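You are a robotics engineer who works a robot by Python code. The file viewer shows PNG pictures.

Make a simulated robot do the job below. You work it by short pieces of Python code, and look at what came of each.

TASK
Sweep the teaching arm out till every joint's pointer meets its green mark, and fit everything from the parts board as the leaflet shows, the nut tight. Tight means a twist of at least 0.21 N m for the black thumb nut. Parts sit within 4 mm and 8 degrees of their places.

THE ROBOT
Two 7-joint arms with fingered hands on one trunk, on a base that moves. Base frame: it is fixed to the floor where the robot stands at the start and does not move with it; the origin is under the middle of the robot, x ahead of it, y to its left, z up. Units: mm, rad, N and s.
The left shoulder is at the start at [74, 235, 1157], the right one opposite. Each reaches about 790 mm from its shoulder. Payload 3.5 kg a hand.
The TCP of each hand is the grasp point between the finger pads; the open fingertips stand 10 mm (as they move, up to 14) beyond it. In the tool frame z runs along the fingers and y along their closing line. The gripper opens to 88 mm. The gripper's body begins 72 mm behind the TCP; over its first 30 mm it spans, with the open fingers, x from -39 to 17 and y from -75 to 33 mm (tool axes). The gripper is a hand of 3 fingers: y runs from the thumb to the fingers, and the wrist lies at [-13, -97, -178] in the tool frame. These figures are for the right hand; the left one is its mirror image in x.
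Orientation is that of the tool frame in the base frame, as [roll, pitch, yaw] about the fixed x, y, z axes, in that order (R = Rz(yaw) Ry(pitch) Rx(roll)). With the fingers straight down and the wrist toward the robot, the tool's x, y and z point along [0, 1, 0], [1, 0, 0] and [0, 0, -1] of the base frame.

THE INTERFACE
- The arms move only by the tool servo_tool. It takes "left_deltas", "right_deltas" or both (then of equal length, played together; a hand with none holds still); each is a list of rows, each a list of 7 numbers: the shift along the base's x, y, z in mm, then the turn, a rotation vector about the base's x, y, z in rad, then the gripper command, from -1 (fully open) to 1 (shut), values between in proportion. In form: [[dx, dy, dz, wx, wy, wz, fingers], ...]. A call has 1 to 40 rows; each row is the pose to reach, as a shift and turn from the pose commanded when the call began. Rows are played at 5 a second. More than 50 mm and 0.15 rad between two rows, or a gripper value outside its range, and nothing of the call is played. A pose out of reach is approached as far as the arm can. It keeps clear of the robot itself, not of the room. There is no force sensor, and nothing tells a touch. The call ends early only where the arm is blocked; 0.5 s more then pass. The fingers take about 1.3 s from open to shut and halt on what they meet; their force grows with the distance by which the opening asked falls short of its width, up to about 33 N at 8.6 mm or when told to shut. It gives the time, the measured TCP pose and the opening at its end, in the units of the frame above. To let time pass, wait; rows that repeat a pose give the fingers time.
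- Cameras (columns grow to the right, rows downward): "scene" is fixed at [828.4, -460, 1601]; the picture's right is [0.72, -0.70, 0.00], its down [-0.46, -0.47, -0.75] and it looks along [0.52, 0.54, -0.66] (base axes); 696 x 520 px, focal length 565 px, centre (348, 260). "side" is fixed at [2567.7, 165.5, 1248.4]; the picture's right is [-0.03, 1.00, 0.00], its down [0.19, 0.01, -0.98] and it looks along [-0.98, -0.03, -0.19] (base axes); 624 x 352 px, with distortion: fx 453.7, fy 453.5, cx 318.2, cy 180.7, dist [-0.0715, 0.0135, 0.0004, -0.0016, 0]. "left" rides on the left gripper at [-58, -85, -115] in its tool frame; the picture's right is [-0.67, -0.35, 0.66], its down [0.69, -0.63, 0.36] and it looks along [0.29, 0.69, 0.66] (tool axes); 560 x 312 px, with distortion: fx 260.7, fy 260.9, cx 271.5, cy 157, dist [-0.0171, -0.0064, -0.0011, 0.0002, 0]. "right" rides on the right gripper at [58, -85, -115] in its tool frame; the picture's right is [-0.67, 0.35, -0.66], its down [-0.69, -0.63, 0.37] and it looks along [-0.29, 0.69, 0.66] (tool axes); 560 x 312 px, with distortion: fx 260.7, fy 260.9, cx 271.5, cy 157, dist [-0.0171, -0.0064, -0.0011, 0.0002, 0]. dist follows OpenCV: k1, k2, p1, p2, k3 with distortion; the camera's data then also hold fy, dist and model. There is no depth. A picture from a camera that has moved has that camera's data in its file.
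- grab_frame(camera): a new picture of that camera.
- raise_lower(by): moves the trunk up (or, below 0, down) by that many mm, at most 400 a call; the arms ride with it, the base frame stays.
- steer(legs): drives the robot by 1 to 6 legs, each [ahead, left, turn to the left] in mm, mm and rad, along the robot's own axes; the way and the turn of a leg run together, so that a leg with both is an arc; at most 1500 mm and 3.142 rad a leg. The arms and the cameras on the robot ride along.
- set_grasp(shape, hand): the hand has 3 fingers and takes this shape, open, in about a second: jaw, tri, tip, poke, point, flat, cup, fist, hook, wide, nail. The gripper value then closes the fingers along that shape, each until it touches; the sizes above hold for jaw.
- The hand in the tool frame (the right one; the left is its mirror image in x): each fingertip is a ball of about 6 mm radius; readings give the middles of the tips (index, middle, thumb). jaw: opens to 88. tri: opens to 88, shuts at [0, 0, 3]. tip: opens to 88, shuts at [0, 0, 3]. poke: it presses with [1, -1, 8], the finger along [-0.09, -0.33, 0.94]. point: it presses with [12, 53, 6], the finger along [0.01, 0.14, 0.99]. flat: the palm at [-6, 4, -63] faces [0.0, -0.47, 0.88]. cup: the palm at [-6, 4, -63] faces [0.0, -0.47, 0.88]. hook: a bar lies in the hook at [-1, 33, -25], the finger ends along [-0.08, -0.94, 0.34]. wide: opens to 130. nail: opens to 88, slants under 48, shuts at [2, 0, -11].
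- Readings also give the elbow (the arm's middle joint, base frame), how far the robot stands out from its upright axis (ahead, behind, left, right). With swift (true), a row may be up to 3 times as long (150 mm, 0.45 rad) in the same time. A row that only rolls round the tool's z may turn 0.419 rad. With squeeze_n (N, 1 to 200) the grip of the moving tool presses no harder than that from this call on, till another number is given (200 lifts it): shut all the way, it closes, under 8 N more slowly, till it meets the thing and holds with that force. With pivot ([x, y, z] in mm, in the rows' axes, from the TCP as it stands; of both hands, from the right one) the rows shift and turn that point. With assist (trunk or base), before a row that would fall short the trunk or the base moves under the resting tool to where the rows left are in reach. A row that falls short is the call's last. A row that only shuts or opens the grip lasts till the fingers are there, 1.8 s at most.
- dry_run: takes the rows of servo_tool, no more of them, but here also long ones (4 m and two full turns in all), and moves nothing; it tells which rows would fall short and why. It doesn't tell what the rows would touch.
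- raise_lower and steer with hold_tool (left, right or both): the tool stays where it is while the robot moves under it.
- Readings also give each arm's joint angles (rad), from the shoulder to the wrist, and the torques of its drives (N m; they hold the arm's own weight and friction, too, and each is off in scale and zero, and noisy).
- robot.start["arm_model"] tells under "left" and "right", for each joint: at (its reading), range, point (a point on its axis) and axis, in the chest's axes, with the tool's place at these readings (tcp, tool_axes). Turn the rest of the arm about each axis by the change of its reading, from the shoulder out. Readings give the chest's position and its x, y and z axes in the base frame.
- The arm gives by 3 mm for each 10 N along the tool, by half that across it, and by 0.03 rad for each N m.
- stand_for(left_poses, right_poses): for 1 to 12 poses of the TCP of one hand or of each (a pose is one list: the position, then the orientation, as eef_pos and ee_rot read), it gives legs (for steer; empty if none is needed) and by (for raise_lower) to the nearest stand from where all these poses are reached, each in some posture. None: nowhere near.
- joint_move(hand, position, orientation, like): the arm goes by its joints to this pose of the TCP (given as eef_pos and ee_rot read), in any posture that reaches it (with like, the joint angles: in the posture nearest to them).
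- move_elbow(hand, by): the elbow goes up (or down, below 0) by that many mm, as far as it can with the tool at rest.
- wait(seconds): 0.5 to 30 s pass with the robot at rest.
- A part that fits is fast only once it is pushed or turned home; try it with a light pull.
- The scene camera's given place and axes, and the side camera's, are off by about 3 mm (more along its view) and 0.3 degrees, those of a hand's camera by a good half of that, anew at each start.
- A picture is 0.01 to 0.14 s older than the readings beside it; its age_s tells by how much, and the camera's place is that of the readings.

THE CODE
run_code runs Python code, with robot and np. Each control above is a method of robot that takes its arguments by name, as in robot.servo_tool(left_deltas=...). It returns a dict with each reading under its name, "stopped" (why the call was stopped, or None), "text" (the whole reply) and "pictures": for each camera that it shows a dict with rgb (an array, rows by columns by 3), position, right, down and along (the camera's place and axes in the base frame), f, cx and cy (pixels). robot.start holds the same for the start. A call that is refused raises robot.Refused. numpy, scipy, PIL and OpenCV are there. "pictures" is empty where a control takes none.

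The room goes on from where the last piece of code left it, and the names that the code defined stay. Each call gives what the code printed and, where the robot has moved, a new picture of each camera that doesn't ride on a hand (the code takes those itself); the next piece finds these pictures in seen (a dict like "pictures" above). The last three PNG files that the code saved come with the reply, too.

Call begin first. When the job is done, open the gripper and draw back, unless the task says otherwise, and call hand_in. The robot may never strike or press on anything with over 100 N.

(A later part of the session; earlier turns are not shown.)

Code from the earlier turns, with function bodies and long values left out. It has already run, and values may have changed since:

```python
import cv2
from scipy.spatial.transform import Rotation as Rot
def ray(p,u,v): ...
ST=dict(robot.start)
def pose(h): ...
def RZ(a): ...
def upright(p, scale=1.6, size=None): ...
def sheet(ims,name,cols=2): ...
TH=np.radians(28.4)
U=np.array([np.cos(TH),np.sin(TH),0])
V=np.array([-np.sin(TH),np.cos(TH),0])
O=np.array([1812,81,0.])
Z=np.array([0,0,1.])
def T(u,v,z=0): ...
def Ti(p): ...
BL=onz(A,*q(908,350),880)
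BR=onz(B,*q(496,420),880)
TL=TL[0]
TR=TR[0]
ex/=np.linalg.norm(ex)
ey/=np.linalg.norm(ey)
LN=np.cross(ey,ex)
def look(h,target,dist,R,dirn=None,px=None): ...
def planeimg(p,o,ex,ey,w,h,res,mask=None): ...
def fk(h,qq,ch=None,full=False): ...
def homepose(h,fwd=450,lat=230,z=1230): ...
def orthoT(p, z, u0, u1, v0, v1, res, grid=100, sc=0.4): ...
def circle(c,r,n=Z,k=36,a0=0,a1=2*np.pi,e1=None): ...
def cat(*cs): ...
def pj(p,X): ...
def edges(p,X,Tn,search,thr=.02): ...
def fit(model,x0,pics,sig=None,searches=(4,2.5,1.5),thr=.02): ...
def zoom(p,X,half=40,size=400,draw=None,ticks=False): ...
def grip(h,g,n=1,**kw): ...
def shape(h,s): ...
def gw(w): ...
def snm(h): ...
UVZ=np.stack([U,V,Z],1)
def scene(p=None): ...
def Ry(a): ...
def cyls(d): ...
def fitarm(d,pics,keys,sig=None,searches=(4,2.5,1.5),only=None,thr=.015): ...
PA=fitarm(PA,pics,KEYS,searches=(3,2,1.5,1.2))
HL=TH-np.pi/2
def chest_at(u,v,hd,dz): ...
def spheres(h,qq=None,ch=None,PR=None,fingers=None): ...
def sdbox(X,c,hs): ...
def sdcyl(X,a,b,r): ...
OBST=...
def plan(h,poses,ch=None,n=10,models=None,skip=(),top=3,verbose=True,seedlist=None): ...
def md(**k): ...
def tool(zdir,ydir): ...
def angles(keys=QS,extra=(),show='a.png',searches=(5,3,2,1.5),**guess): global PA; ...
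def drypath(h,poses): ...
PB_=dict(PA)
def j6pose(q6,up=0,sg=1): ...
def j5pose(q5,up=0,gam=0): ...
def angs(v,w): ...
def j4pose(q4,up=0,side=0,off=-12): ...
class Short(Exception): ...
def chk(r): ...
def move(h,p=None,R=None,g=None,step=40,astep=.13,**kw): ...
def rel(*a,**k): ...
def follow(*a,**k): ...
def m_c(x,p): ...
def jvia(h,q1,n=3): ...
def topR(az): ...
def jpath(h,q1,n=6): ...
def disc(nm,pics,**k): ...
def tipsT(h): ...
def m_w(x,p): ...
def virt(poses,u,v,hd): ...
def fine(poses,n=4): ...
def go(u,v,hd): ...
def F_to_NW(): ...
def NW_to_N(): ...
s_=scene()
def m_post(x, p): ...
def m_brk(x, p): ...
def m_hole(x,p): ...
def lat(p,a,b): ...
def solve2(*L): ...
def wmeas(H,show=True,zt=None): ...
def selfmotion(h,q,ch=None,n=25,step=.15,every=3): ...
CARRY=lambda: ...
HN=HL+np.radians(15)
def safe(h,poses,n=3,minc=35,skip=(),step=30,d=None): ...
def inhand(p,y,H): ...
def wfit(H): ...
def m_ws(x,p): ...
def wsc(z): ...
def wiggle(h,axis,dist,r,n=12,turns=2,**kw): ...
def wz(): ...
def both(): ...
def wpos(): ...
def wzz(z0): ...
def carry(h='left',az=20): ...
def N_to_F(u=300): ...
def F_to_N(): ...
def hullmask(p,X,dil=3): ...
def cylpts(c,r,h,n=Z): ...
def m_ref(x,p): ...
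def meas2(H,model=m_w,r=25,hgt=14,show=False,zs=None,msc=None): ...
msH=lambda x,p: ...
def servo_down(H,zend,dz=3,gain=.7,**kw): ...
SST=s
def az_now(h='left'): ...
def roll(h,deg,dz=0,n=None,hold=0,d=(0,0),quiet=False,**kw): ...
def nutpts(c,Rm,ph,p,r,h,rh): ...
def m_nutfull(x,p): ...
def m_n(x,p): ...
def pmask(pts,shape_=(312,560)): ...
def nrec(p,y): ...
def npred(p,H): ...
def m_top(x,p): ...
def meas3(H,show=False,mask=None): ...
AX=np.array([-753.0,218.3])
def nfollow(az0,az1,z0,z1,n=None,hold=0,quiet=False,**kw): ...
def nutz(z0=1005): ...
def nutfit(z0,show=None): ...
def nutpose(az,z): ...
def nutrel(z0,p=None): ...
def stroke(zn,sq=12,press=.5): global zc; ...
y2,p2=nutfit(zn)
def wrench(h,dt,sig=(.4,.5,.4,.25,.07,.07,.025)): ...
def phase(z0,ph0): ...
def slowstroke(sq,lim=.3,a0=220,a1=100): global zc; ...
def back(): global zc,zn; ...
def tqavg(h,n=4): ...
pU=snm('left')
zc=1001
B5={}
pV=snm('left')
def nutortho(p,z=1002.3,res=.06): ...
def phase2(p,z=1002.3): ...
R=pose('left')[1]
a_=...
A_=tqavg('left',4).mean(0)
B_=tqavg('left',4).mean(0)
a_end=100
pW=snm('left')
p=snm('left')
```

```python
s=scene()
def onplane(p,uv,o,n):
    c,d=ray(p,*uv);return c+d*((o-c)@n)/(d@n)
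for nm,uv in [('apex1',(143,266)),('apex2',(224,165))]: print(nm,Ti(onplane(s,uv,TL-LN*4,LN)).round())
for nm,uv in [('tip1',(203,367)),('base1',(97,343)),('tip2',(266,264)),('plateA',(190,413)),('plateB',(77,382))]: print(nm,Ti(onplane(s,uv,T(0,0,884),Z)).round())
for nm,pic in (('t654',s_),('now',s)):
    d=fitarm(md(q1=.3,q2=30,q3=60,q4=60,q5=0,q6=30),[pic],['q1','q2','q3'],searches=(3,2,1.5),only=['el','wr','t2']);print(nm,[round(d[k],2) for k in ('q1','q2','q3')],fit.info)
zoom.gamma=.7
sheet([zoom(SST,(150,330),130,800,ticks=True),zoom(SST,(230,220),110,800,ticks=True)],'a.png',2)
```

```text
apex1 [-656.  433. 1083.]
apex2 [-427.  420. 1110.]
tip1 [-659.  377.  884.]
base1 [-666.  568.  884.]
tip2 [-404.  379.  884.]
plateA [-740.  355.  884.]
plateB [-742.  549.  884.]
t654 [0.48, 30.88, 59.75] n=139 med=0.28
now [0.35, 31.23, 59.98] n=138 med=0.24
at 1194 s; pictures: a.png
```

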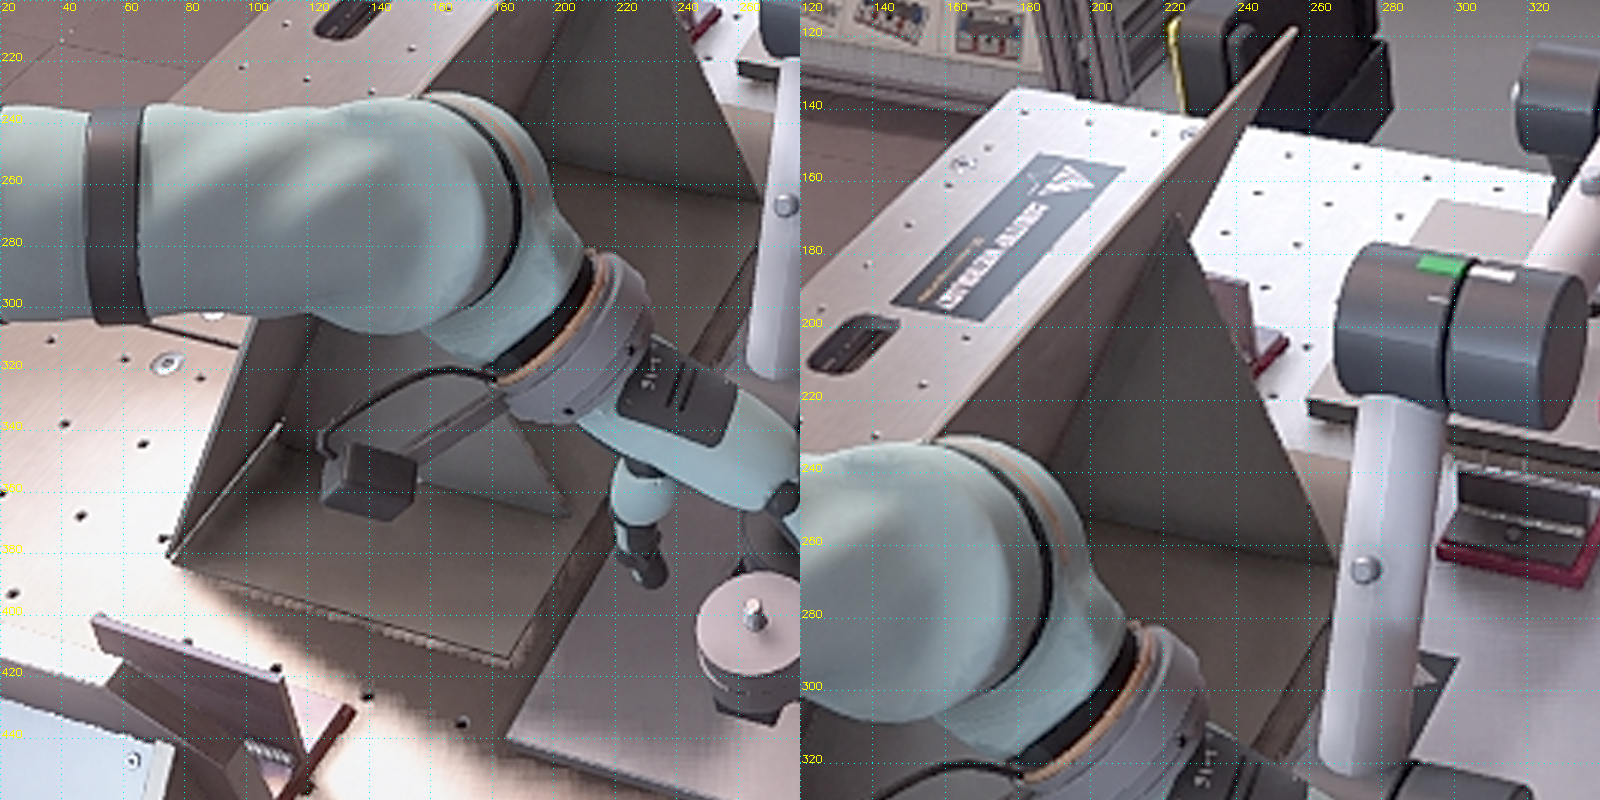

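```python
for k in ['gus1','gus2','gus1b','gus2b']: OBST.pop(k,None)
OBST['lplate']=((-532,452,882),(210,98,4));OBST['weights']=((-752,218,982),(25,25,21))
def sdtri(Xt,u0,tri_,hw=3):
    Q=Xt[:,1:];tri_=np.array(tri_,float);dmin=np.full(len(Q),1e9);ins=np.ones(len(Q),bool)
    ar=np.sign((tri_[1,0]-tri_[0,0])*(tri_[2,1]-tri_[0,1])-(tri_[1,1]-tri_[0,1])*(tri_[2,0]-tri_[0,0]))
    for i in range(3):
        a,b=tri_[i],tri_[(i+1)%3];e=b-a;t=np.clip((Q-a)@e/(e@e),0,1);dmin=np.minimum(dmin,np.linalg.norm(Q-a-t[:,None]*e,axis=1))
        ins&=ar*(e[0]*(Q-a)[:,1]-e[1]*(Q-a)[:,0])>=0
    return np.hypot(np.where(ins,0,dmin),np.maximum(abs(Xt[:,0]-u0)-hw,0))
def clearance(sp,d=None,skip=(),full=False):
    X=np.array([s[0] for s in sp]);r=np.array([s[1] for s in sp]);Xt=(X-O)@UVZ;best=[]
    for n,(c,hs) in OBST.items():
        if n not in skip: best.append((n,sdbox(Xt,np.array(c),np.array(hs))-r))
    Ll=np.stack([(X-TL)@ex,(X-TL)@ey,(X-TL)@LN],1);best.append(('leaflet',sdbox(Ll,np.array([209,150,-2]),np.array([211,152,3]))-r))
    for n,u0 in (('gus1',-658),('gus2',-410)): best.append((n,sdtri(Xt,u0,[(374,884),(550,884),(428,1090)])-r))
    for c in cyls(d or PA):
        if c[0] not in skip: best.append((c[0],sdcyl(X,*c[1:])-r))
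    if full: return sorted([(round(float(dd.min())),n,sp[int(dd.argmin())][2]) for n,dd in best])[:4]
    n,dd=min(best,key=lambda t:t[1].min());return round(float(dd.min())),n,sp[int(dd.argmin())][2]
def axpose(c,n,e,alpha,beta=0):
    R=tool(-n,-e)@Ry(alpha)@Rot.from_rotvec([np.radians(beta),0,0]).as_matrix();return c-R[:,2]*3,R
def cappose(c,phi,alpha,out=0):
    e=-U*np.cos(np.radians(phi))+Z*np.sin(np.radians(phi));return axpose(c+V*out,V,e,alpha)
cS=T(-675.3,259+8,1019)
for h in ('left','right'):
    print(h,'rows alpha; cols phi',list(range(-30,151,15)))
    for al in range(-50,51,10):
        print(al,[min(clearance(spheres(h,PR=cappose(cS,ph,al,o)),PB_,['s1']) for o in (0,14))[0] for ph in range(-30,151,15)])
```

```text
left rows alpha; cols phi [-30, -15, 0, 15, 30, 45, 60, 75, 90, 105, 120, 135, 150]
-50 [-82, -73, -53, -23, 10, -5, -8, 1, -6, -11, -13, -12, -7]
-40 [-64, -53, -32, -11, -11, 2, 0, -7, -12, -16, -25, -28, -28]
-30 [-49, -35, -25, -31, -26, -1, -8, -13, -15, -35, -34, -37, -36]
-20 [-25, -8, -30, -38, -8, -8, -13, -19, -32, -36, -40, -41, -38]
-10 [1, -16, -28, -9, -7, -14, -26, -32, -37, -41, -42, -40, -36]
0 [-12, -19, -15, -17, -23, -34, -34, -38, -41, -41, -40, -35, -39]
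10 [-17, -14, -17, -25, -34, -36, -40, -42, -41, -38, -33, -42, -43]
20 [-3, -12, -22, -30, -36, -40, -42, -41, -37, -34, -45, -45, -37]
30 [1, -12, -26, -34, -39, -41, -40, -36, -37, -48, -46, -31, -15]
40 [10, -8, -25, -35, -37, -37, -34, -39, -45, -42, -25, -7, 11]
50 [19, -1, -20, -27, -28, -28, -24, -42, -39, -21, -1, 19, 24]
right rows alpha; cols phi [-30, -15, 0, 15, 30, 45, 60, 75, 90, 105, 120, 135, 150]
-50 [-67, -57, -36, -7, -7, 3, 6, 17, 9, -13, -25, -28, -28]
-40 [-47, -40, -23, -28, -26, 4, 20, 4, -14, -34, -34, -37, -36]
-30 [-29, -24, -30, -43, -12, 7, -5, -19, -31, -36, -40, -41, -38]
-20 [-14, -14, -30, -14, -4, -14, -24, -33, -37, -41, -42, -40, -36]
-10 [-10, -20, -14, -15, -20, -31, -34, -39, -41, -41, -39, -35, -37]
0 [-19, -15, -17, -23, -34, -36, -40, -42, -41, -38, -33, -39, -46]
10 [-6, -12, -22, -30, -36, -40, -42, -41, -37, -32, -42, -42, -41]
20 [1, -12, -26, -34, -39, -41, -40, -36, -35, -45, -47, -35, -19]
30 [10, -8, -25, -34, -37, -37, -34, -37, -48, -46, -29, -12, 6]
40 [21, -1, -20, -27, -28, -28, -24, -41, -42, -25, -6, 11, 22]
50 [10, 10, -8, -7, -8, -12, -13, -30, -21, -1, 13, 25, 9]
at 1194 s; pictures: none, as the robot has not moved
```

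```python
def cappose(c,phi,alpha,out=0,beta=0):
    e=-U*np.cos(np.radians(phi))+Z*np.sin(np.radians(phi));return axpose(c+V*out,V,e,alpha,beta)
P,R=cappose(cS,0,0,0,6);print('wrist with beta 6',Ti(P+R@np.array([-13,-97,-178])))
P,R=cappose(cS,0,0,0,-6);print('wrist with beta -6',Ti(P+R@np.array([-13,-97,-178])))
for h in ('left','right'):
  for be in (-6,):
    print(h,be,'cols phi',list(range(-30,211,15)))
    for al in list(range(-70,-19,10))+[-10,0,10]+list(range(20,71,10)):
        print('%4d'%al,' '.join('%4d'%min(clearance(spheres(h,PR=cappose(cS,ph,al,o,be)),PB_,['s1']) for o in (0,14))[0] for ph in range(-30,211,15)))
```

```text
wrist with beta 6 [-752.8  457.1 1032. ]
wrist with beta -6 [-790.7  436.9 1032. ]
left -6 cols phi [-30, -15, 0, 15, 30, 45, 60, 75, 90, 105, 120, 135, 150, 165, 180, 195, 210]
 -70 -106  -94  -70  -35   -5  -16  -17  -10   16    5    4    4    5    5    1    3    4
 -60  -97  -84  -60  -25   -9  -23  -23  -11    2   -4   -7   -6   -1    7    9    0   17
 -50  -84  -70  -44  -10   -1  -12  -10    1   -6  -10  -11   -8   -1   -2  -21  -18    2
 -40  -67  -51  -25   -3   -2    2    0   -7  -12  -22  -22  -21  -21  -26  -46  -29  -10
 -30  -47  -29  -22  -22   -9    1   -7  -12  -17  -34  -33  -34  -32  -44  -45  -35  -17
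 -20  -31  -25  -36  -28    4   -5  -11  -19  -34  -36  -39  -38  -34  -43  -44  -36  -19
 -10  -12  -34  -34   -3   -1   -8  -23  -32  -37  -41  -41  -38  -36  -48  -47  -32  -16
   0  -27  -34   -5   -2  -13  -25  -33  -38  -41  -41  -39  -34  -44  -45  -37  -22   -8
  10  -35   -6   -3  -14  -26  -33  -39  -41  -41  -38  -34  -44  -45  -37  -22   -8   -8
  20  -10    3  -10  -24  -32  -38  -41  -41  -37  -35  -46  -47  -34  -19   -3   -8  -18
  30   15    3  -13  -28  -34  -38  -39  -36  -36  -47  -47  -30  -13    4    0  -22  -33
  40   18    8  -13  -27  -33  -35  -33  -34  -46  -44  -27   -8   11   18  -11  -38  -50
  50    7   15   -9  -22  -23  -22  -22  -28  -42  -24   -5   16   30    0  -34  -53  -69
  60   -3   24    0   -4   -1   -1   -5  -12  -21   -2   20   25   20  -18  -47  -72  -85
  70  -10   19   14   13   18   16  -14  -18    4   22   22   17    4  -39  -61  -86  -98
right -6 cols phi [-30, -15, 0, 15, 30, 45, 60, 75, 90, 105, 120, 135, 150, 165, 180, 195, 210]
 -70  -98  -86  -61  -26  -10  -24  -24  -12   22   22   17   21   15  -19  -13    4   18
 -60  -85  -72  -47  -12   -3  -13  -12    2   26    1   -4   -1   -1   -6  -17  -17    4
 -50  -69  -53  -28    0    0    0    5   21    3  -19  -23  -22  -22  -23  -45  -28   -9
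 -40  -50  -32  -19  -19   -9   16   20    2  -18  -34  -34  -35  -32  -45  -45  -35  -16
 -30  -33  -23  -35  -29    3   11   -3  -20  -34  -37  -39  -38  -34  -43  -44  -36  -19
 -20  -17  -33  -38   -6    3  -10  -24  -32  -38  -41  -41  -37  -36  -47  -48  -32  -17
 -10  -25  -37   -9   -3  -15  -26  -33  -39  -41  -41  -38  -33  -43  -44  -38  -24  -10
   0  -37   -9   -3  -15  -27  -34  -39  -41  -41  -38  -32  -43  -43  -39  -24  -10  -10
  10  -13    3  -10  -24  -32  -38  -41  -40  -37  -33  -44  -45  -36  -21   -6   -6  -20
  20   12    4  -13  -28  -34  -38  -39  -36  -35  -46  -47  -33  -16    1    5  -10  -31
  30   20    8  -12  -27  -32  -34  -33  -35  -48  -46  -30  -11    8   19   -8  -35  -47
  40    8   15   -8  -23  -21  -21  -21  -29  -44  -27   -8   11   23    3  -31  -51  -67
  50   -1   25    1   -2   -2   -8  -11  -14  -24   -5   12   24   23  -16  -48  -70  -84
  60   -9   23   19    8   -2   -6   -7   -4    1   13   25   22    6  -38  -60  -84  -97
  70   -4   16   10    9    4    3    1    5   14   20   20   14   -3  -48  -70  -94 -106
at 1194 s; pictures: none, as the robot has not moved
```

```python
import time;t0=time.time()
HV=TH+np.pi/2
cands={'right':[(-40,55,-4),(30,-28,-4),(40,-20,-4),(50,-12,-4)],'left':[(30,-28,-6),(40,-25,-4),(55,-15,-4),(-50,28,0),(-40,45,-4)]}
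stands={'right':[('L',-875,1076,TH,200),('L2',-1000,1076,TH,120),('NV',-1420,380,HV,200),('NV2',-1420,420,HV,100)],'left':[('N',-1425,440,HL,200),('N1',-1425,440,HL,100),('HN',-1478,460,HN,160)]}
for h in cands:
    for al,ph,be in cands[h]:
        ps=[cappose(cS,ph,al,14,be),cappose(cS,ph,al,0,be)]
        print(h,al,ph,be,'hand',clearance(spheres(h,PR=ps[0]),PB_,['s1'],True)[:2],'wrist',Ti(ps[1][0]+ps[1][1]@np.array([-13*(1 if h=='right' else -1),-97,-178])).round().tolist())
        for nm,u_,v_,hd,dz in stands[h]:
            r=plan(h,ps,chest_at(u_,v_,hd,dz),n=8,models=[PB_]*2,skip=['s1'],verbose=False)
            if r: print('    ',nm,round(r[0][0],2),r[0][1],np.round(r[0][2],2).tolist(),Ti(fk(h,r[0][2],chest_at(u_,v_,hd,dz),True)[2][3]).round().tolist())
print(time.time()-t0)
```

```text
right -40 55 -4 hand [(22, 'ped', 'wrist'), (25, 'leaflet', 'wrist')] wrist [-821.0, 408.0, 1050.0]
     L 0.99 (22, 'ped', 'arm') [0.09, 1.57, -1.54, 1.27, -0.6, -1.36, 1.13] [-817.0, 534.0, 1314.0]
     L2 0.42 (22, 'ped', 'arm') [0.82, 0.47, 2.01, 1.42, 0.91, -1.48, 2.58] [-757.0, 702.0, 1065.0]
     NV 0.74 (14, 'ped', 'arm') [0.28, 1.62, -1.82, 1.53, 1.09, -1.37, 0.9] [-878.0, 454.0, 1330.0]
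     NV2 0.51 (12, 'ped', 'arm') [0.42, 1.94, -2.06, 1.79, 0.93, -1.28, 0.91] [-888.0, 479.0, 1324.0]
right 30 -28 -4 hand [(18, 'leaflet', 'wrist'), (25, 'ped', 'wrist')] wrist [-818.0, 411.0, 1054.0]
     L 0.61 (18, 'leaflet', 'wrist') [0.34, 0.37, 1.89, 1.3, -2.25, 1.27, 0.39] [-764.0, 707.0, 1076.0]
     L2 0.37 (17, 'leaflet', 'arm') [0.99, 0.56, 2.19, 1.44, 1.02, -1.52, -2.12] [-725.0, 692.0, 1105.0]
     NV 0.21 (17, 'ped', 'arm') [0.24, 1.64, -1.77, 1.53, 1.28, -1.67, 2.78] [-878.0, 451.0, 1334.0]
     NV2 0.2 (15, 'ped', 'arm') [0.42, 1.95, -2.05, 1.79, 1.13, -1.56, 2.77] [-889.0, 478.0, 1327.0]
right 40 -20 -4 hand [(17, 'leaflet', 'wrist'), (23, 'ped', 'wrist')] wrist [-820.0, 392.0, 1096.0]
     L 0.66 (17, 'leaflet', 'wrist') [0.37, 0.45, 1.9, 1.34, 1.35, -1.46, -1.77] [-757.0, 686.0, 1088.0]
     L2 0.69 (17, 'leaflet', 'wrist') [0.47, 1.88, -1.56, 1.45, 1.96, 0.94, -0.94] [-919.0, 541.0, 1329.0]
     NV 0.33 (17, 'leaflet', 'wrist') [-0.66, 1.71, -0.75, 1.65, 1.04, -1.51, 2.65] [-880.0, 397.0, 1376.0]
     NV2 0.26 (17, 'leaflet', 'wrist') [0.52, 2.09, -2.16, 1.86, 0.85, -1.26, 2.69] [-903.0, 461.0, 1365.0]
right 50 -12 -4 hand [(14, 'leaflet', 'wrist'), (42, 'ped', 'wrist')] wrist [-812.0, 369.0, 1135.0]
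     L 0.78 (14, 'leaflet', 'wrist') [0.11, 1.78, -1.55, 1.32, 1.63, 1.09, -0.58] [-812.0, 535.0, 1378.0]
     L2 0.46 (14, 'leaflet', 'wrist') [-0.69, 1.43, 0.33, 1.33, 0.04, -0.03, 0.9] [-1020.0, 540.0, 1255.0]
     NV 0.28 (14, 'leaflet', 'wrist') [2.44, 2.01, 2.26, 1.59, 0.76, -1.06, 2.68] [-890.0, 424.0, 1408.0]
     NV2 0.28 (14, 'leaflet', 'wrist') [0.55, 2.21, -2.22, 1.86, 0.6, -0.9, 2.63] [-919.0, 444.0, 1394.0]
left 30 -28 -6 hand [(15, 'leaflet', 'wrist'), (20, 'deco1', 'wrist')] wrist [-812.0, 421.0, 1030.0]
     N 0.48 (12, 'ped', 'arm') [0.36, 1.5, -2.09, 1.38, 1.97, 1.98, 0.55] [-888.0, 357.0, 1296.0]
     N1 0.44 (12, 'ped', 'arm') [0.48, 1.85, -2.13, 1.68, 1.84, 1.92, 0.53] [-888.0, 373.0, 1300.0]
     HN 0.57 (-62, 'ped', 'arm') [-0.25, 0.83, 0.39, 1.27, -1.93, -0.29, -2.38] [-1030.0, 600.0, 1118.0]
left 40 -25 -4 hand [(14, 'leaflet', 'wrist'), (26, 'ped', 'wrist')] wrist [-817.0, 408.0, 1065.0]
     N 0.68 (14, 'leaflet', 'wrist') [-0.47, 1.62, -0.94, 1.53, 1.96, 1.52, 0.39] [-884.0, 429.0, 1345.0]
     N1 0.57 (14, 'leaflet', 'wrist') [-0.57, 1.99, -1.04, 1.79, -0.12, -1.65, -1.59] [-898.0, 370.0, 1336.0]
     HN 0.84 (10, 'ped', 'arm') [0.63, 1.69, -1.73, 1.44, -0.42, -1.17, -2.09] [-931.0, 494.0, 1319.0]
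left 55 -15 -4 hand [(14, 'leaflet', 'wrist'), (33, 'ped', 'wrist')] wrist [-816.0, 377.0, 1121.0]
     N 0.52 (14, 'leaflet', 'wrist') [0.52, 1.84, -2.04, 1.69, -0.21, -1.22, -1.97] [-888.0, 367.0, 1398.0]
     N1 0.39 (14, 'leaflet', 'wrist') [0.23, 2.17, -1.7, 1.9, 2.25, 1.07, 0.56] [-920.0, 383.0, 1389.0]
     HN 0.38 (14, 'leaflet', 'wrist') [-0.44, 1.39, 0.07, 1.5, 0.09, -0.6, 2.62] [-960.0, 597.0, 1260.0]
left -50 28 0 hand [(10, 'table', 'wrist'), (13, 'deco1', 'wrist')] wrist [-830.0, 373.0, 935.0]
     N 0.39 (-40, 'ped', 'arm') [0.4, 1.15, -2.17, 1.01, 0.65, -2.16, 0.46] [-923.0, 332.0, 1201.0]
     N1 0.65 (-17, 'ped', 'arm') [0.09, 1.58, -1.54, 1.49, 1.84, 2.21, 1.8] [-884.0, 381.0, 1217.0]
     HN 0.39 (-56, 'ped', 'arm') [0.75, 1.16, -2.17, 0.92, 0.19, -1.81, 0.07] [-955.0, 411.0, 1192.0]
left -40 45 -4 hand [(4, 'ped', 'wrist'), (14, 'deco1', 'wrist')] wrist [-839.0, 392.0, 1010.0]
     N 0.99 (-9, 'ped', 'arm') [0.08, 1.5, -1.58, 1.43, -0.08, -1.73, 0.05] [-887.0, 386.0, 1293.0]
     N1 0.73 (-9, 'ped', 'arm') [0.08, 1.83, -1.6, 1.76, -0.08, -1.74, 0.08] [-886.0, 380.0, 1293.0]
     HN 0.63 (-22, 'ped', 'arm') [0.75, 1.51, -1.93, 1.35, 2.1, 1.36, 2.15] [-930.0, 460.0, 1277.0]
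13.932584524154663
at 1194 s; pictures: none, as the robot has not moved
```

```python
safe('left',[(T(-830,200,1150),topR(150))],n=2)
SLOT=[]
for tg,dirn in [(T(-800,430,1020),V*.75-Z*.66),(T(-700,330,1020),U*.55+V*.3-Z*.75)]:
    P,R=look('left',tg,300,topR(200),dirn=dirn);c=clearance(spheres('left',PR=(P,R)),PB_);t=drypath('left',[(P,R)]);print(Ti(P).round(),c,t[:100])
    if c[0]>60 and 'every' in t:
        safe('left',[(P,R)],n=2);SLOT.append(snm('left'))
if SLOT: sheet([upright(p) for p in SLOT],'a.png',2)
```

```text
[-805.0, 209.0, 1118.0] (132, 'ped', 'knuckle') elb [-943.0, 534.0, 1434.0] mg 0.81
   [-830.0, 201.0, 1150.0] (156, 'ped', 'knuckle') elb [-945.0, 526.0, 1434.0] mg 0.72
[0.822, 1.747, -1.164, 1.791, 1.304, -1.089, 1.684]
[-831.  350. 1171.] (78, 'leaflet', 'knuckle') every row is in reach
   [-830.0, 275.0, 1161.0] (138, 'leaflet', 'knuckle') elb [-942.0, 486.0, 1426.0] mg 0.75
   [-832.0, 351.0, 1170.0] (76, 'leaflet', 'knuckle') elb [-948.0, 436.0, 1433.0] mg 0.21
[1.302, 1.463, -1.815, 1.182, 2.648, -2.557, 2.777]
[-811.  345. 1153.] (75, 'leaflet', 'knuckle') every row is in reach
   [-821.0, 346.0, 1165.0] (81, 'leaflet', 'knuckle') elb [-946.0, 487.0, 1452.0] mg 0.30
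   [-810.0, 347.0, 1150.0] (74, 'leaflet', 'knuckle') elb [-951.0, 534.0, 1464.0] mg 0.28
[1.208, 1.815, -1.693, 1.869, 1.655, -1.819, 2.721]
at 1203 s; pictures: scene, side, a.png
```

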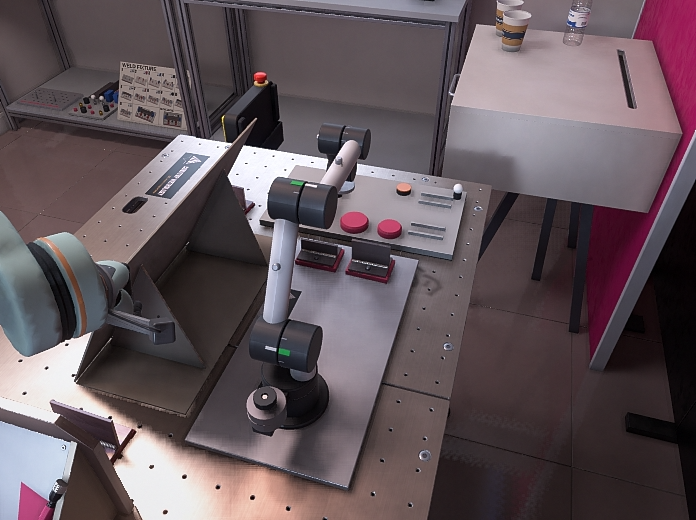

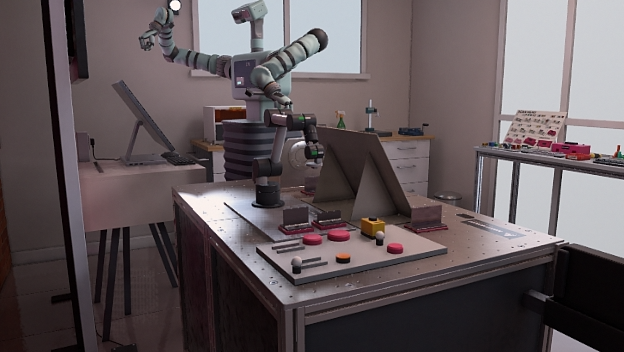

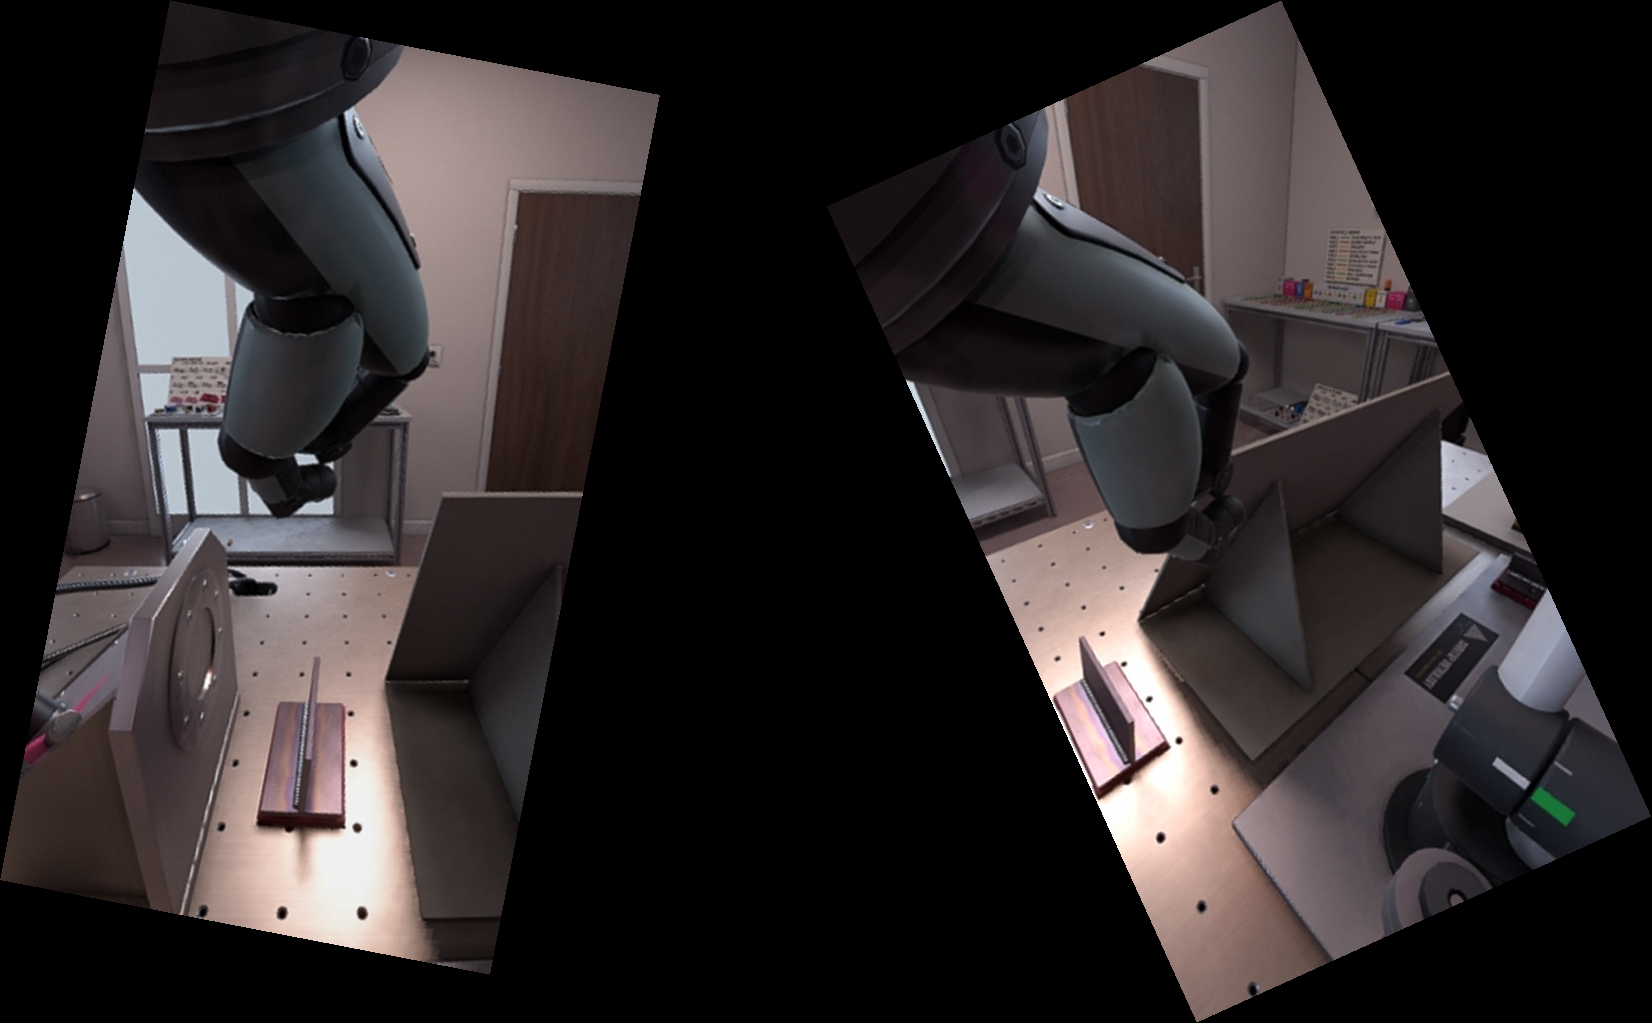

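```python
s=scene();im=s['rgb'].copy()
for c,r,n in spheres('left',np.array(ST['left_joint angles'])):
    uv=pj(s,c)[0];cv2.circle(im,tuple(int(round(a)) for a in uv),int(round(r*565/((c-s['position'])@s['along']))),(0,255,0),1)
o1=orthoT(SLOT[0],880,-950,-650,300,620,.5,grid=50)
# pedestal face seen on the plane u=-890
o2=planeimg(SLOT[0],T(-890,300,1130),V,-Z,320,260,.5)
for v_ in range(300,620,50): o2[::4,(v_-300)*2]=(0,255,255)
for z_ in range(900,1130,50): o2[(1130-z_)*2,::4]=(0,255,255)
sheet([cv2.resize(im[150:450,0:300],(640,640)),o1,o2],'a.png',3)
safe('left',[(T(-860,200,1220),topR(150)),carry()],n=2)
def NW_to_E():
    go(-1560,490,ST['robot x, y, heading'][2]);go(-1560,490,HL);go(-1560,1330,HL);go(-400,1330,HL);go(720,1330,HL);go(720,600,HL)
P,R=homepose('left');move('left',P,R)
NW_to_E()
print(ST['left_joint angles'],Ti(ST['left_elbow']),ST['right_joint angles'])
```

```text
[-836.0, 271.0, 1185.0] (149, 'ped', 'knuckle') elb [-952.0, 543.0, 1472.0] mg 0.54
   [-859.0, 200.0, 1222.0] (208, 'ped', 'knuckle') elb [-951.0, 538.0, 1476.0] mg 0.60
   [-970.0, 169.0, 1270.0] (262, 'ped', 'knuckle') elb [-955.0, 521.0, 1485.0] mg 0.36
   [-1082.0, 138.0, 1322.0] (289, 'ped', 'arm') elb [-958.0, 463.0, 1499.0] mg 0.28
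[1.621, 1.588, -1.325, 2.238, 1.815, -1.7, 1.923]
t=1210.1 stopped=None | left [767.9, -381.0, 1465.0] [-3.141, -0.001, 0.765] w=80.5
base [210.4, -228.9, -0.809] T [-1556.2   489.2     0. ] None t 1211.7
base [209.5, -232.1, -1.074] T [-1558.6   486.8     0. ] None t 1213.2
base [-194.7, 510.9, -1.073] T [-1560.7  1332.6     0. ] None t 1217.6
base [832.7, 1054.6, -1.085] T [-398.4 1322.2    0. ] None t 1223.7
base [1801.1, 1597.6, -1.063] T [ 711.7 1339.3    0. ] None t 1229.7
base [2162.6, 956.3, -1.079] T [724.7 603.2   0. ] None t 1234.2
[1.869, 1.37, -1.175, 1.861, 2.176, -1.843, 1.522] [1177.1  417.4 1539.7] [1.468, 1.213, -0.67, 1.885, 2.161, -2.187, 1.698]
at 1234 s; pictures: scene, side, a.png
```

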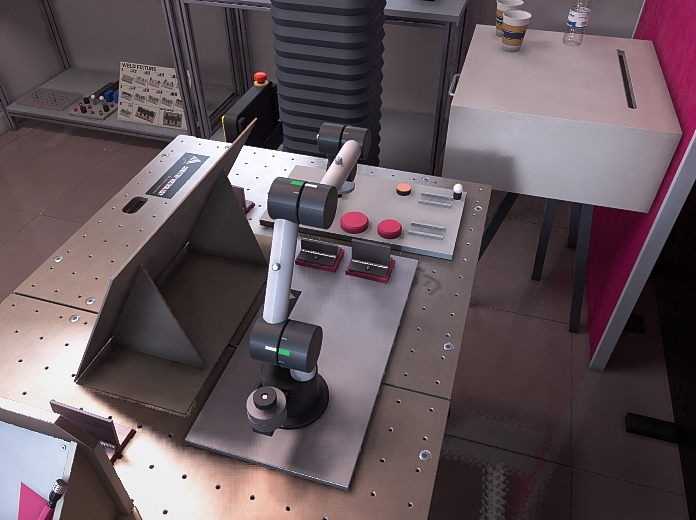

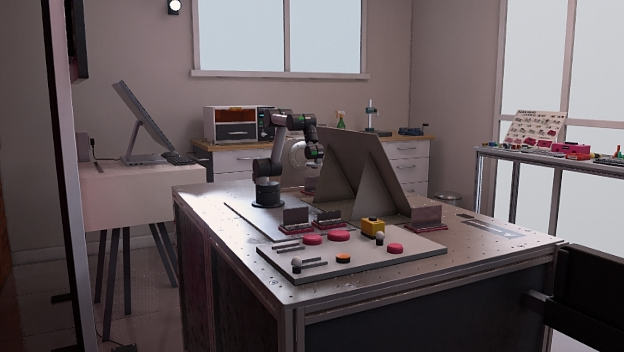

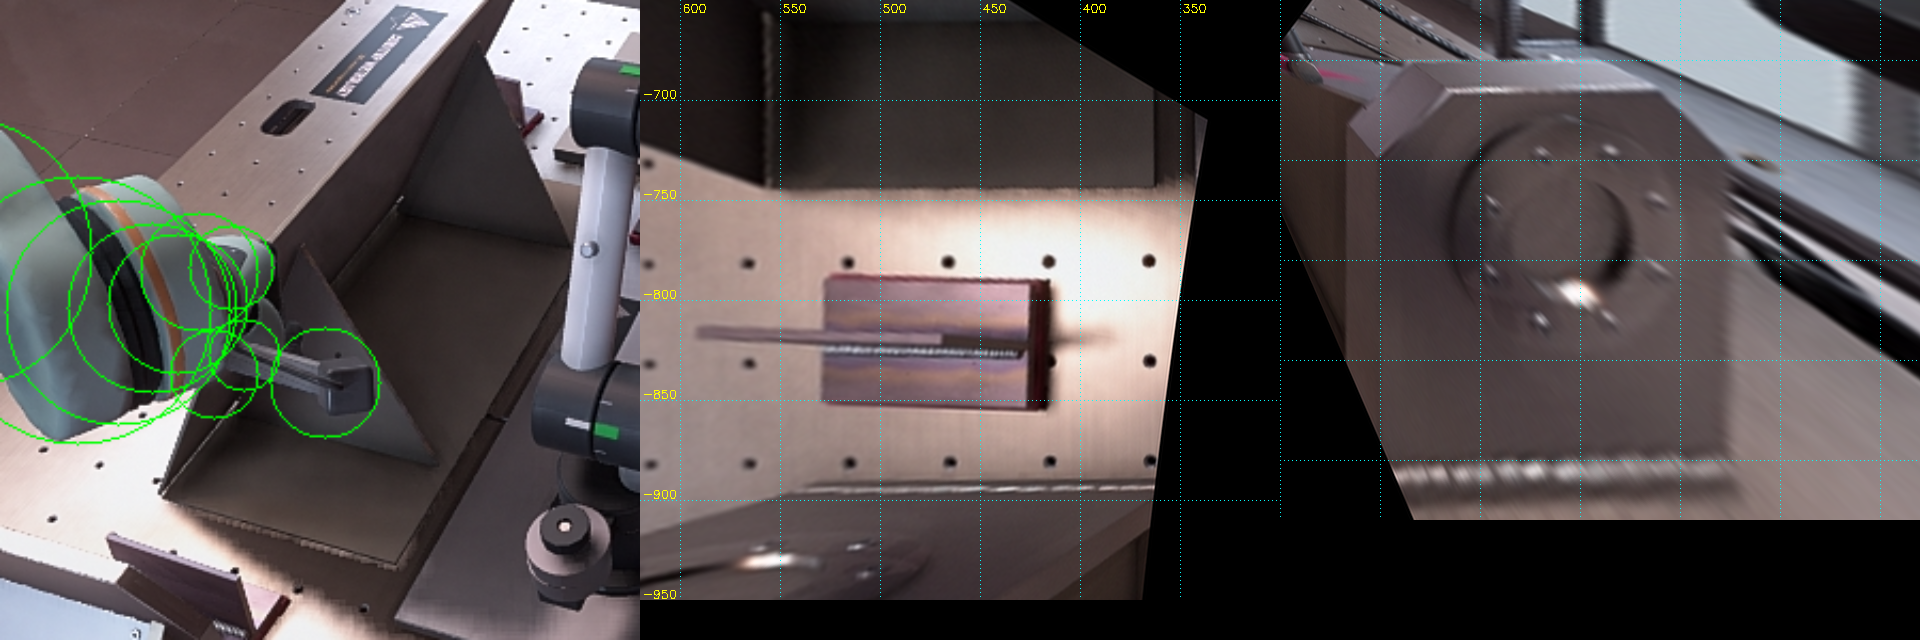

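```python
_sph=spheres
def spheres(h,qq=None,ch=None,PR=None,w=None):
    out=_sph(h,qq,ch,PR);P,R=PR if qq is None else fk(h,qq,ch);s=1 if h=='right' else -1
    a=np.array([0,.602,.798]);e2=np.array([0,.798,-.602]);c=np.array([-13*s,-97,-178])+a*50
    out+=[(P+R@(c+33*(np.cos(t)*np.array([1.,0,0])+np.sin(t)*e2)),15,'ring') for t in np.arange(0,6.28,.45)]
    if w is not None:
        y_=w/2+6
        for x_,yy,zz_,r_ in [(7,y_,3,6.5),(-7,y_,3,6.5),(0,-y_,3,7),(7,y_+7,-15,7.5),(-7,y_+7,-15,7.5),(0,-y_-6,-15,9),(7,y_*.8+17,-35,9),(-7,y_*.8+17,-35,9),(0,-y_*.7-16,-35,13)]: out.append((P+R@np.array([x_*s,yy,zz_]),r_,'finger' if zz_<0 else 'tip'))
    return out
OBST['deco1']=((-821,470,912),(33,56,33));OBST['ped']=((-995,437,985),(106,95,102))
for al in (-30,-35,-40,-45):
    print(al,[(ph,min(clearance(spheres('right',PR=cappose(cS,ph,al,o,0)),PB_,['s1']) for o in (0,14))[:2]) for ph in range(40,71,5)])
BOARD={'capM':((-252.5,177.3,903),(23,23,8)),'capS':((-108.7,320,902),(19,19,7)),'lenscap':((-106.8,181,902),(16,16,7)),'scanner':((-229,332,924),(30,19,29)),'mkA':((-162,313,913),(11,11,18)),'mkB':((-92,66,913),(11,11,18)),'rails1':((-120,106,900),(19,35,5)),'rails2':((-229,105,900),(19,35,5))}
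OBST.update(BOARD)
cL=T(-251.6,250.5,906.5)
def boardpose(c,az,alpha,up=0):
    a=np.radians(az);return axpose(c+Z*up,Z,U*np.cos(a)+V*np.sin(a),alpha)
for az in range(-180,180,20):
    ps=[boardpose(cL,az,-40,u_) for u_ in (60,0)]
    c_=clearance([s for s in spheres('right',PR=ps[1],w=62) if s[2]!='tip'],PB_,full=True)[:2];ct=clearance([s for s in spheres('right',PR=ps[1],w=62) if s[2]=='tip'],PB_,['board'])
    print(az,c_,ct)
```

```text
-30 [(40, (11, 'leaflet')), (45, (7, 'leaflet')), (50, (4, 'leaflet')), (55, (-1, 'leaflet')), (60, (-5, 'leaflet')), (65, (-10, 'leaflet')), (70, (-14, 'leaflet'))]
-35 [(40, (20, 'deco1')), (45, (16, 'leaflet')), (50, (13, 'leaflet')), (55, (9, 'leaflet')), (60, (5, 'leaflet')), (65, (2, 'leaflet')), (70, (-3, 'leaflet'))]
-40 [(40, (10, 'deco1')), (45, (21, 'deco1')), (50, (23, 'leaflet')), (55, (19, 'leaflet')), (60, (15, 'leaflet')), (65, (11, 'leaflet')), (70, (6, 'leaflet'))]
-45 [(40, (0, 'deco1')), (45, (14, 'deco1')), (50, (15, 'ped')), (55, (16, 'ped')), (60, (17, 'ped')), (65, (20, 'ped')), (70, (17, 'leaflet'))]
-180 [(0, 'scanner', 'body'), (12, 'board', 'finger')] (16, 'table', 'tip')
-160 [(-1, 'scanner', 'knuckle'), (5, 'coupS', 'cam')] (16, 'table', 'tip')
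-140 [(-20, 'fl', 'wrist'), (-3, 'j6', 'wrist')] (16, 'table', 'tip')
-120 [(-27, 'fl', 'wrist'), (-8, 'coupT', 'cam')] (11, 'capM', 'tip')
-100 [(-19, 'coupT', 'cam'), (1, 'fl', 'wrist')] (7, 'capM', 'tip')
-80 [(-19, 'coupT', 'cam'), (2, 'capM', 'finger')] (7, 'capM', 'tip')
-60 [(3, 'capM', 'finger'), (13, 'board', 'finger')] (11, 'capM', 'tip')
-40 [(8, 'capM', 'finger'), (15, 'board', 'finger')] (16, 'table', 'tip')
-20 [(15, 'board', 'finger'), (16, 'capM', 'finger')] (16, 'table', 'tip')
0 [(15, 'board', 'finger'), (20, 'plate', 'finger')] (16, 'table', 'tip')
20 [(13, 'board', 'finger'), (14, 'capM', 'finger')] (16, 'table', 'tip')
40 [(3, 'capM', 'finger'), (12, 'board', 'finger')] (16, 'table', 'tip')
60 [(-1, 'capM', 'finger'), (12, 'board', 'finger')] (9, 'capM', 'tip')
80 [(-1, 'capM', 'finger'), (12, 'board', 'finger')] (6, 'capM', 'tip')
100 [(2, 'scanner', 'knuckle'), (4, 'capM', 'finger')] (6, 'capM', 'tip')
120 [(-6, 'scanner', 'knuckle'), (12, 'board', 'finger')] (9, 'capM', 'tip')
140 [(-9, 'scanner', 'knuckle'), (12, 'board', 'finger')] (16, 'table', 'tip')
160 [(0, 'scanner', 'knuckle'), (12, 'board', 'finger')] (16, 'table', 'tip')
at 1234 s; pictures: none, as the robot has not moved
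```

```python
AL_,PH_=-38,47
Pf,Rf=cappose(cS,PH_,AL_,0);print('final',Ti(Pf),(Rf.T@UVZ).round(2).tolist())
LST=(-875,1076,TH)
def to_stand(poses,a,b): # poses valid at stand a -> same relative pose at stand b
    Rz=RZ(b[2]-a[2]);return [(T(b[0],b[1],0)+Rz@(P-T(a[0],a[1],0)),Rz@R) for P,R in poses]
Lout=[(Pf,Rf),(Pf+V*14,Rf),(Pf+V*18+Z*80-U*5,Rf),(Pf+V*20+Z*200-U*60,Rf),(Pf+V*150+Z*290-U*60,Rf)]
for P,R in fine(Lout,2): print(Ti(P).round(),clearance(spheres('right',PR=(P,R),w=54),PB_,['s1','sh']))
rL=plan('right',fine(Lout,2),chest_at(*LST,200),n=16,models=[PB_]*9,skip=['s1'],top=5)
for u_ in (330,400):
    F2=(u_,403,HL);Pb,Rb=boardpose(cL,0,AL_)
    seq=to_stand(Lout,LST,F2)+[(Pb+Z*250+U*60,Rb),(Pb+Z*80,Rb),(Pb,Rb)]
    print(u_,'rot',np.degrees(Rot.from_matrix(seq[4][1]@Rb.T).magnitude()))
    ps=fine(seq,6);plan('right',ps,chest_at(*F2,200),models=[PB_]*len(ps),skip=list(OBST)+[c[0] for c in cyls(PB_)],seedlist=[r[2] for r in rL[:5]],top=5)
```

```text
final [-676.7  269.4 1017.7] [[-0.58, -0.62, -0.54], [0.68, -0.0, -0.73], [0.45, -0.79, 0.42]]
[-677.  269. 1018.] (18, 'base', 'finger')
[-677.  276. 1018.] (23, 't1', 'tip')
[-677.  283. 1018.] (21, 'leaflet', 'ring')
[-679.  285. 1058.] (5, 'leaflet', 'ring')
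[-682.  287. 1098.] (2, 'leaflet', 'ring')
[-709.  288. 1158.] (6, 'leaflet', 'body')
[-737.  289. 1218.] (37, 'leaflet', 'body')
[-737.  354. 1263.] (55, 'leaflet', 'knuckle')
[-737.  419. 1308.] (110, 'leaflet', 'finger')
  margin 0.07 (2, 'leaflet', 'ring') [0.51, 0.51, 2.24, 1.11, 1.36, -1.51, 2.39] -> [2.33, 1.32, 1.84, 2.3, 0.29, -2.64, 2.2] elbowT [-724.  676. 1105.]
  margin 0.03 (2, 'leaflet', 'ring') [0.04, 1.46, -1.43, 1.12, -0.53, -1.46, 1.25] -> [-0.22, 2.54, -1.62, 2.37, -0.27, -2.07, 1.64] elbowT [-824.  540. 1281.]
  margin 0.03 (2, 'leaflet', 'ring') [0.11, 1.46, -1.55, 1.12, 1.8, 1.5, -2.73] -> [-0.2, 2.54, -1.64, 2.37, 1.48, 2.05, -2.89] elbowT [-815.  540. 1281.]
  margin 0.03 (2, 'leaflet', 'ring') [0.47, 1.41, -2.16, 1.11, -0.17, -1.67, 1.49] -> [-0.16, 2.54, -1.66, 2.37, -0.31, -2.02, 1.59] elbowT [-770.  545. 1274.]
  margin 0.01 (2, 'leaflet', 'ring') [2.96, 2.52, 2.24, 0.83, -0.98, -1.22, 1.2] -> [2.56, 1.35, 1.71, 2.3, 0.04, -2.41, 1.93] elbowT [-853.  572. 1260.]
330 rot 149.96008285188907
  none
400 rot 149.96008285188907
  none
at 1234 s; pictures: none, as the robot has not moved
```

```python
def capsph(P,R,al,r=27,hh=8):
    Rc=R@Ry(-al);c=P+R[:,2]*3
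    return [(c+(r-hh)*(np.cos(t)*Rc[:,0]+np.sin(t)*Rc[:,1]),hh+1,'cap') for t in np.arange(0,6.28,.5)]
def cc_(P,R): return clearance([s for s in spheres('right',PR=(P,R),w=54) if s[2] not in('tip',)]+capsph(P,R,AL_),PB_,['s1'])
for dz in (0,20,40,60,80,100,130,160,200):
    best=[]
    for du in range(-120,11,10):
        for dv in range(-10,41,10):
            for ph in (47,55,65):
                P,R=cappose(cS+U*du+Z*dz,ph,AL_,14+dv);c_=cc_(P,R);best.append((min(c_[0],40)-.02*abs(du)-.01*abs(dv)-.02*(ph-47),du,dv,ph,c_))
    best.sort(key=lambda t:-t[0]);print(dz,[b[1:] for b in best[:3]])
```

```text
0 [(-10, 10, 47, (19, 'ped', 'wrist')), (0, 0, 47, (13, 'sh', 'cap')), (0, 10, 47, (13, 'leaflet', 'ring'))]
20 [(-10, 0, 47, (13, 'sh', 'cap')), (-10, 10, 47, (13, 'leaflet', 'ring')), (-10, 0, 55, (13, 'leaflet', 'ring'))]
40 [(-10, 0, 47, (12, 'leaflet', 'ring')), (-20, 0, 65, (11, 'leaflet', 'ring')), (-20, 10, 65, (11, 'leaflet', 'ring'))]
60 [(-30, 0, 65, (18, 'ped', 'wrist')), (-30, 10, 65, (14, 'leaflet', 'wrist')), (-20, 0, 55, (12, 'ped', 'wrist'))]
80 [(-40, -10, 65, (23, 'sh', 'finger')), (-40, 0, 65, (22, 'leaflet', 'wrist')), (-50, 0, 65, (20, 'ped', 'wrist'))]
100 [(-60, -10, 65, (35, 'ped', 'wrist')), (-60, 0, 65, (34, 'leaflet', 'body')), (-50, -10, 65, (31, 'leaflet', 'wrist'))]
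130 [(-70, -10, 65, (45, 'leaflet', 'body')), (-80, 0, 65, (44, 'leaflet', 'body')), (-80, -10, 65, (49, 'ped', 'ring'))]
160 [(-70, -10, 55, (41, 'leaflet', 'body')), (-60, -10, 65, (40, 'leaflet', 'body')), (-80, -10, 47, (44, 'leaflet', 'body'))]
200 [(0, 0, 55, (41, 'leaflet', 'body')), (0, -10, 55, (47, 'el', 'cap')), (-10, 0, 55, (41, 'leaflet', 'body'))]
at 1234 s; pictures: none, as the robot has not moved
```

```python
ENTRY=[(-90,0,200,65),(-80,-6,130,65),(-60,-6,100,65),(-42,-4,80,65),(-30,0,60,65),(-18,2,40,58),(-10,3,20,49),(0,2,0,47)]
go(700,420,HL);go(400,405,HL)
print('chest dz',ST['chest position'][2]-1148)
Pb,Rb=boardpose(cL,0,AL_)
P0,R0=pose('right');print(Ti(P0),(R0.T@UVZ).round(2).tolist(),(Rb.T@UVZ).round(2).tolist())
seq=[(Pb+Z*300+U*120,Rb),(Pb+Z*80,Rb),(Pb,Rb)]
print(drypath('right',seq))
ps=fine(seq,3);plan('right',ps,None,n=16,models=[PB_]*len(ps),skip=['board'],top=6);
```

```text
base [2228.6, 782.7, -1.07] T [700.2 419.1   0. ] None t 1236.7
base [1975.1, 627.5, -1.078] T [403.4 403.2   0. ] None t 1239.7
chest dz 233.70000000000005
[ 172.   -48.9 1442.8] [[1.0, 0.01, 0.0], [0.01, -1.0, -0.0], [0.0, 0.0, -1.0]] [[0.0, -0.79, -0.62], [-1.0, 0.0, 0.0], [-0.0, 0.62, -0.79]]
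every row is in reach
  margin 0.28 (26, 'capM', 'knuckle') [0.53, 0.06, 0.94, 2.24, -0.5, -2.35, 0.47] -> [0.19, 0.22, 0.97, 1.22, -0.43, -1.6, 1.02] elbowT [ 133.  219. 1134.]
  margin 0.25 (26, 'capM', 'knuckle') [1.16, -0.16, 1.55, 2.25, -1.24, -1.37, -0.06] -> [0.6, 0.12, 1.7, 1.22, -1.19, -1.05, 0.64] elbowT [ 232.  118. 1255.]
  margin 0.23 (26, 'capM', 'knuckle') [0.97, 2.01, -1.36, 2.25, 2.25, -2.43, 2.77] -> [0.5, 1.3, -1.52, 1.22, 1.45, -1.48, 2.2] elbowT [-122.  387. 1492.]
  margin 0.20 (26, 'capM', 'knuckle') [0.62, 2.02, -1.03, 2.24, -2.67, 2.37, -2.18] -> [0.56, 1.3, -1.62, 1.22, -2.49, 1.44, -1.76] elbowT [-119.  384. 1500.]
  margin 0.17 (26, 'capM', 'knuckle') [1.57, 2.01, -1.96, 2.25, 2.26, -2.53, 2.83] -> [0.65, 1.3, -1.78, 1.22, 1.52, -1.38, 2.21] elbowT [-125.  392. 1481.]
  margin 0.10 (26, 'capM', 'knuckle') [1.04, 2.01, -1.43, 2.25, -2.76, 2.44, -2.24] -> [0.66, 1.29, -1.8, 1.22, -2.39, 1.37, -1.71] elbowT [-122.  388. 1491.]
at 1240 s; pictures: scene, side
```

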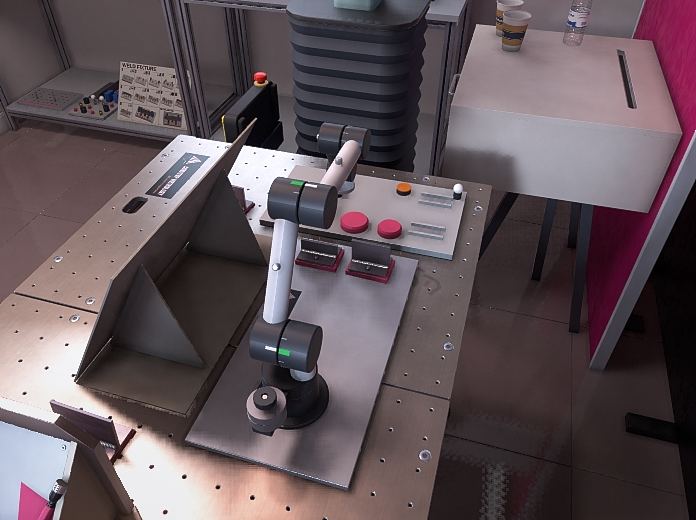

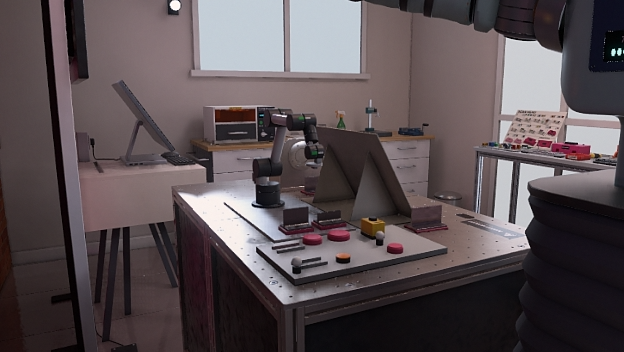

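```python
safe('right',[seq[0]],n=3)
safe('right',[(Pb+Z*120,Rb)],n=2)
CP=[snm('right')]
shape('right','tri');grip('right',gw(66),1)
safe('right',[(Pb+Z*45,Rb)],n=2,minc=20)
CP.append(snm('right'))
zoom.gamma=.8
sheet([zoom(p,T(-251.6,250.5,905),70,800) for p in CP],'a.png',2)
```

```text
[71.0, 52.0, 1366.0] (367, 'wr', 'arm') elb [-100.0, 267.0, 1499.0] mg 0.29
   [-33.0, 148.0, 1285.0] (352, 'leaflet', 'arm') elb [-123.0, 344.0, 1492.0] mg 0.13
   [-131.0, 250.0, 1211.0] (219, 'j6', 'knuckle') elb [-123.0, 391.0, 1492.0] mg 0.18
[1.176, 2.016, -1.562, 2.272, 2.279, -2.489, 2.817]
   [-190.0, 249.0, 1120.0] (122, 'j6', 'knuckle') elb [-131.0, 360.0, 1462.0] mg 0.50
   [-253.0, 248.0, 1029.0] (45, 'fl', 'knuckle') elb [-131.0, 315.0, 1408.0] mg 0.74
[0.819, 1.656, -1.756, 1.634, 1.588, -1.607, 2.265]
   [-249.0, 248.0, 991.0] (56, 'fl', 'knuckle') elb [-128.0, 298.0, 1385.0] mg 0.72
   [-253.0, 248.0, 952.0] (50, 'coupT', 'knuckle') elb [-122.0, 285.0, 1356.0] mg 0.75
[0.744, 1.449, -1.819, 1.414, 1.543, -1.442, 2.243]
at 1252 s; pictures: scene, side, a.png
```

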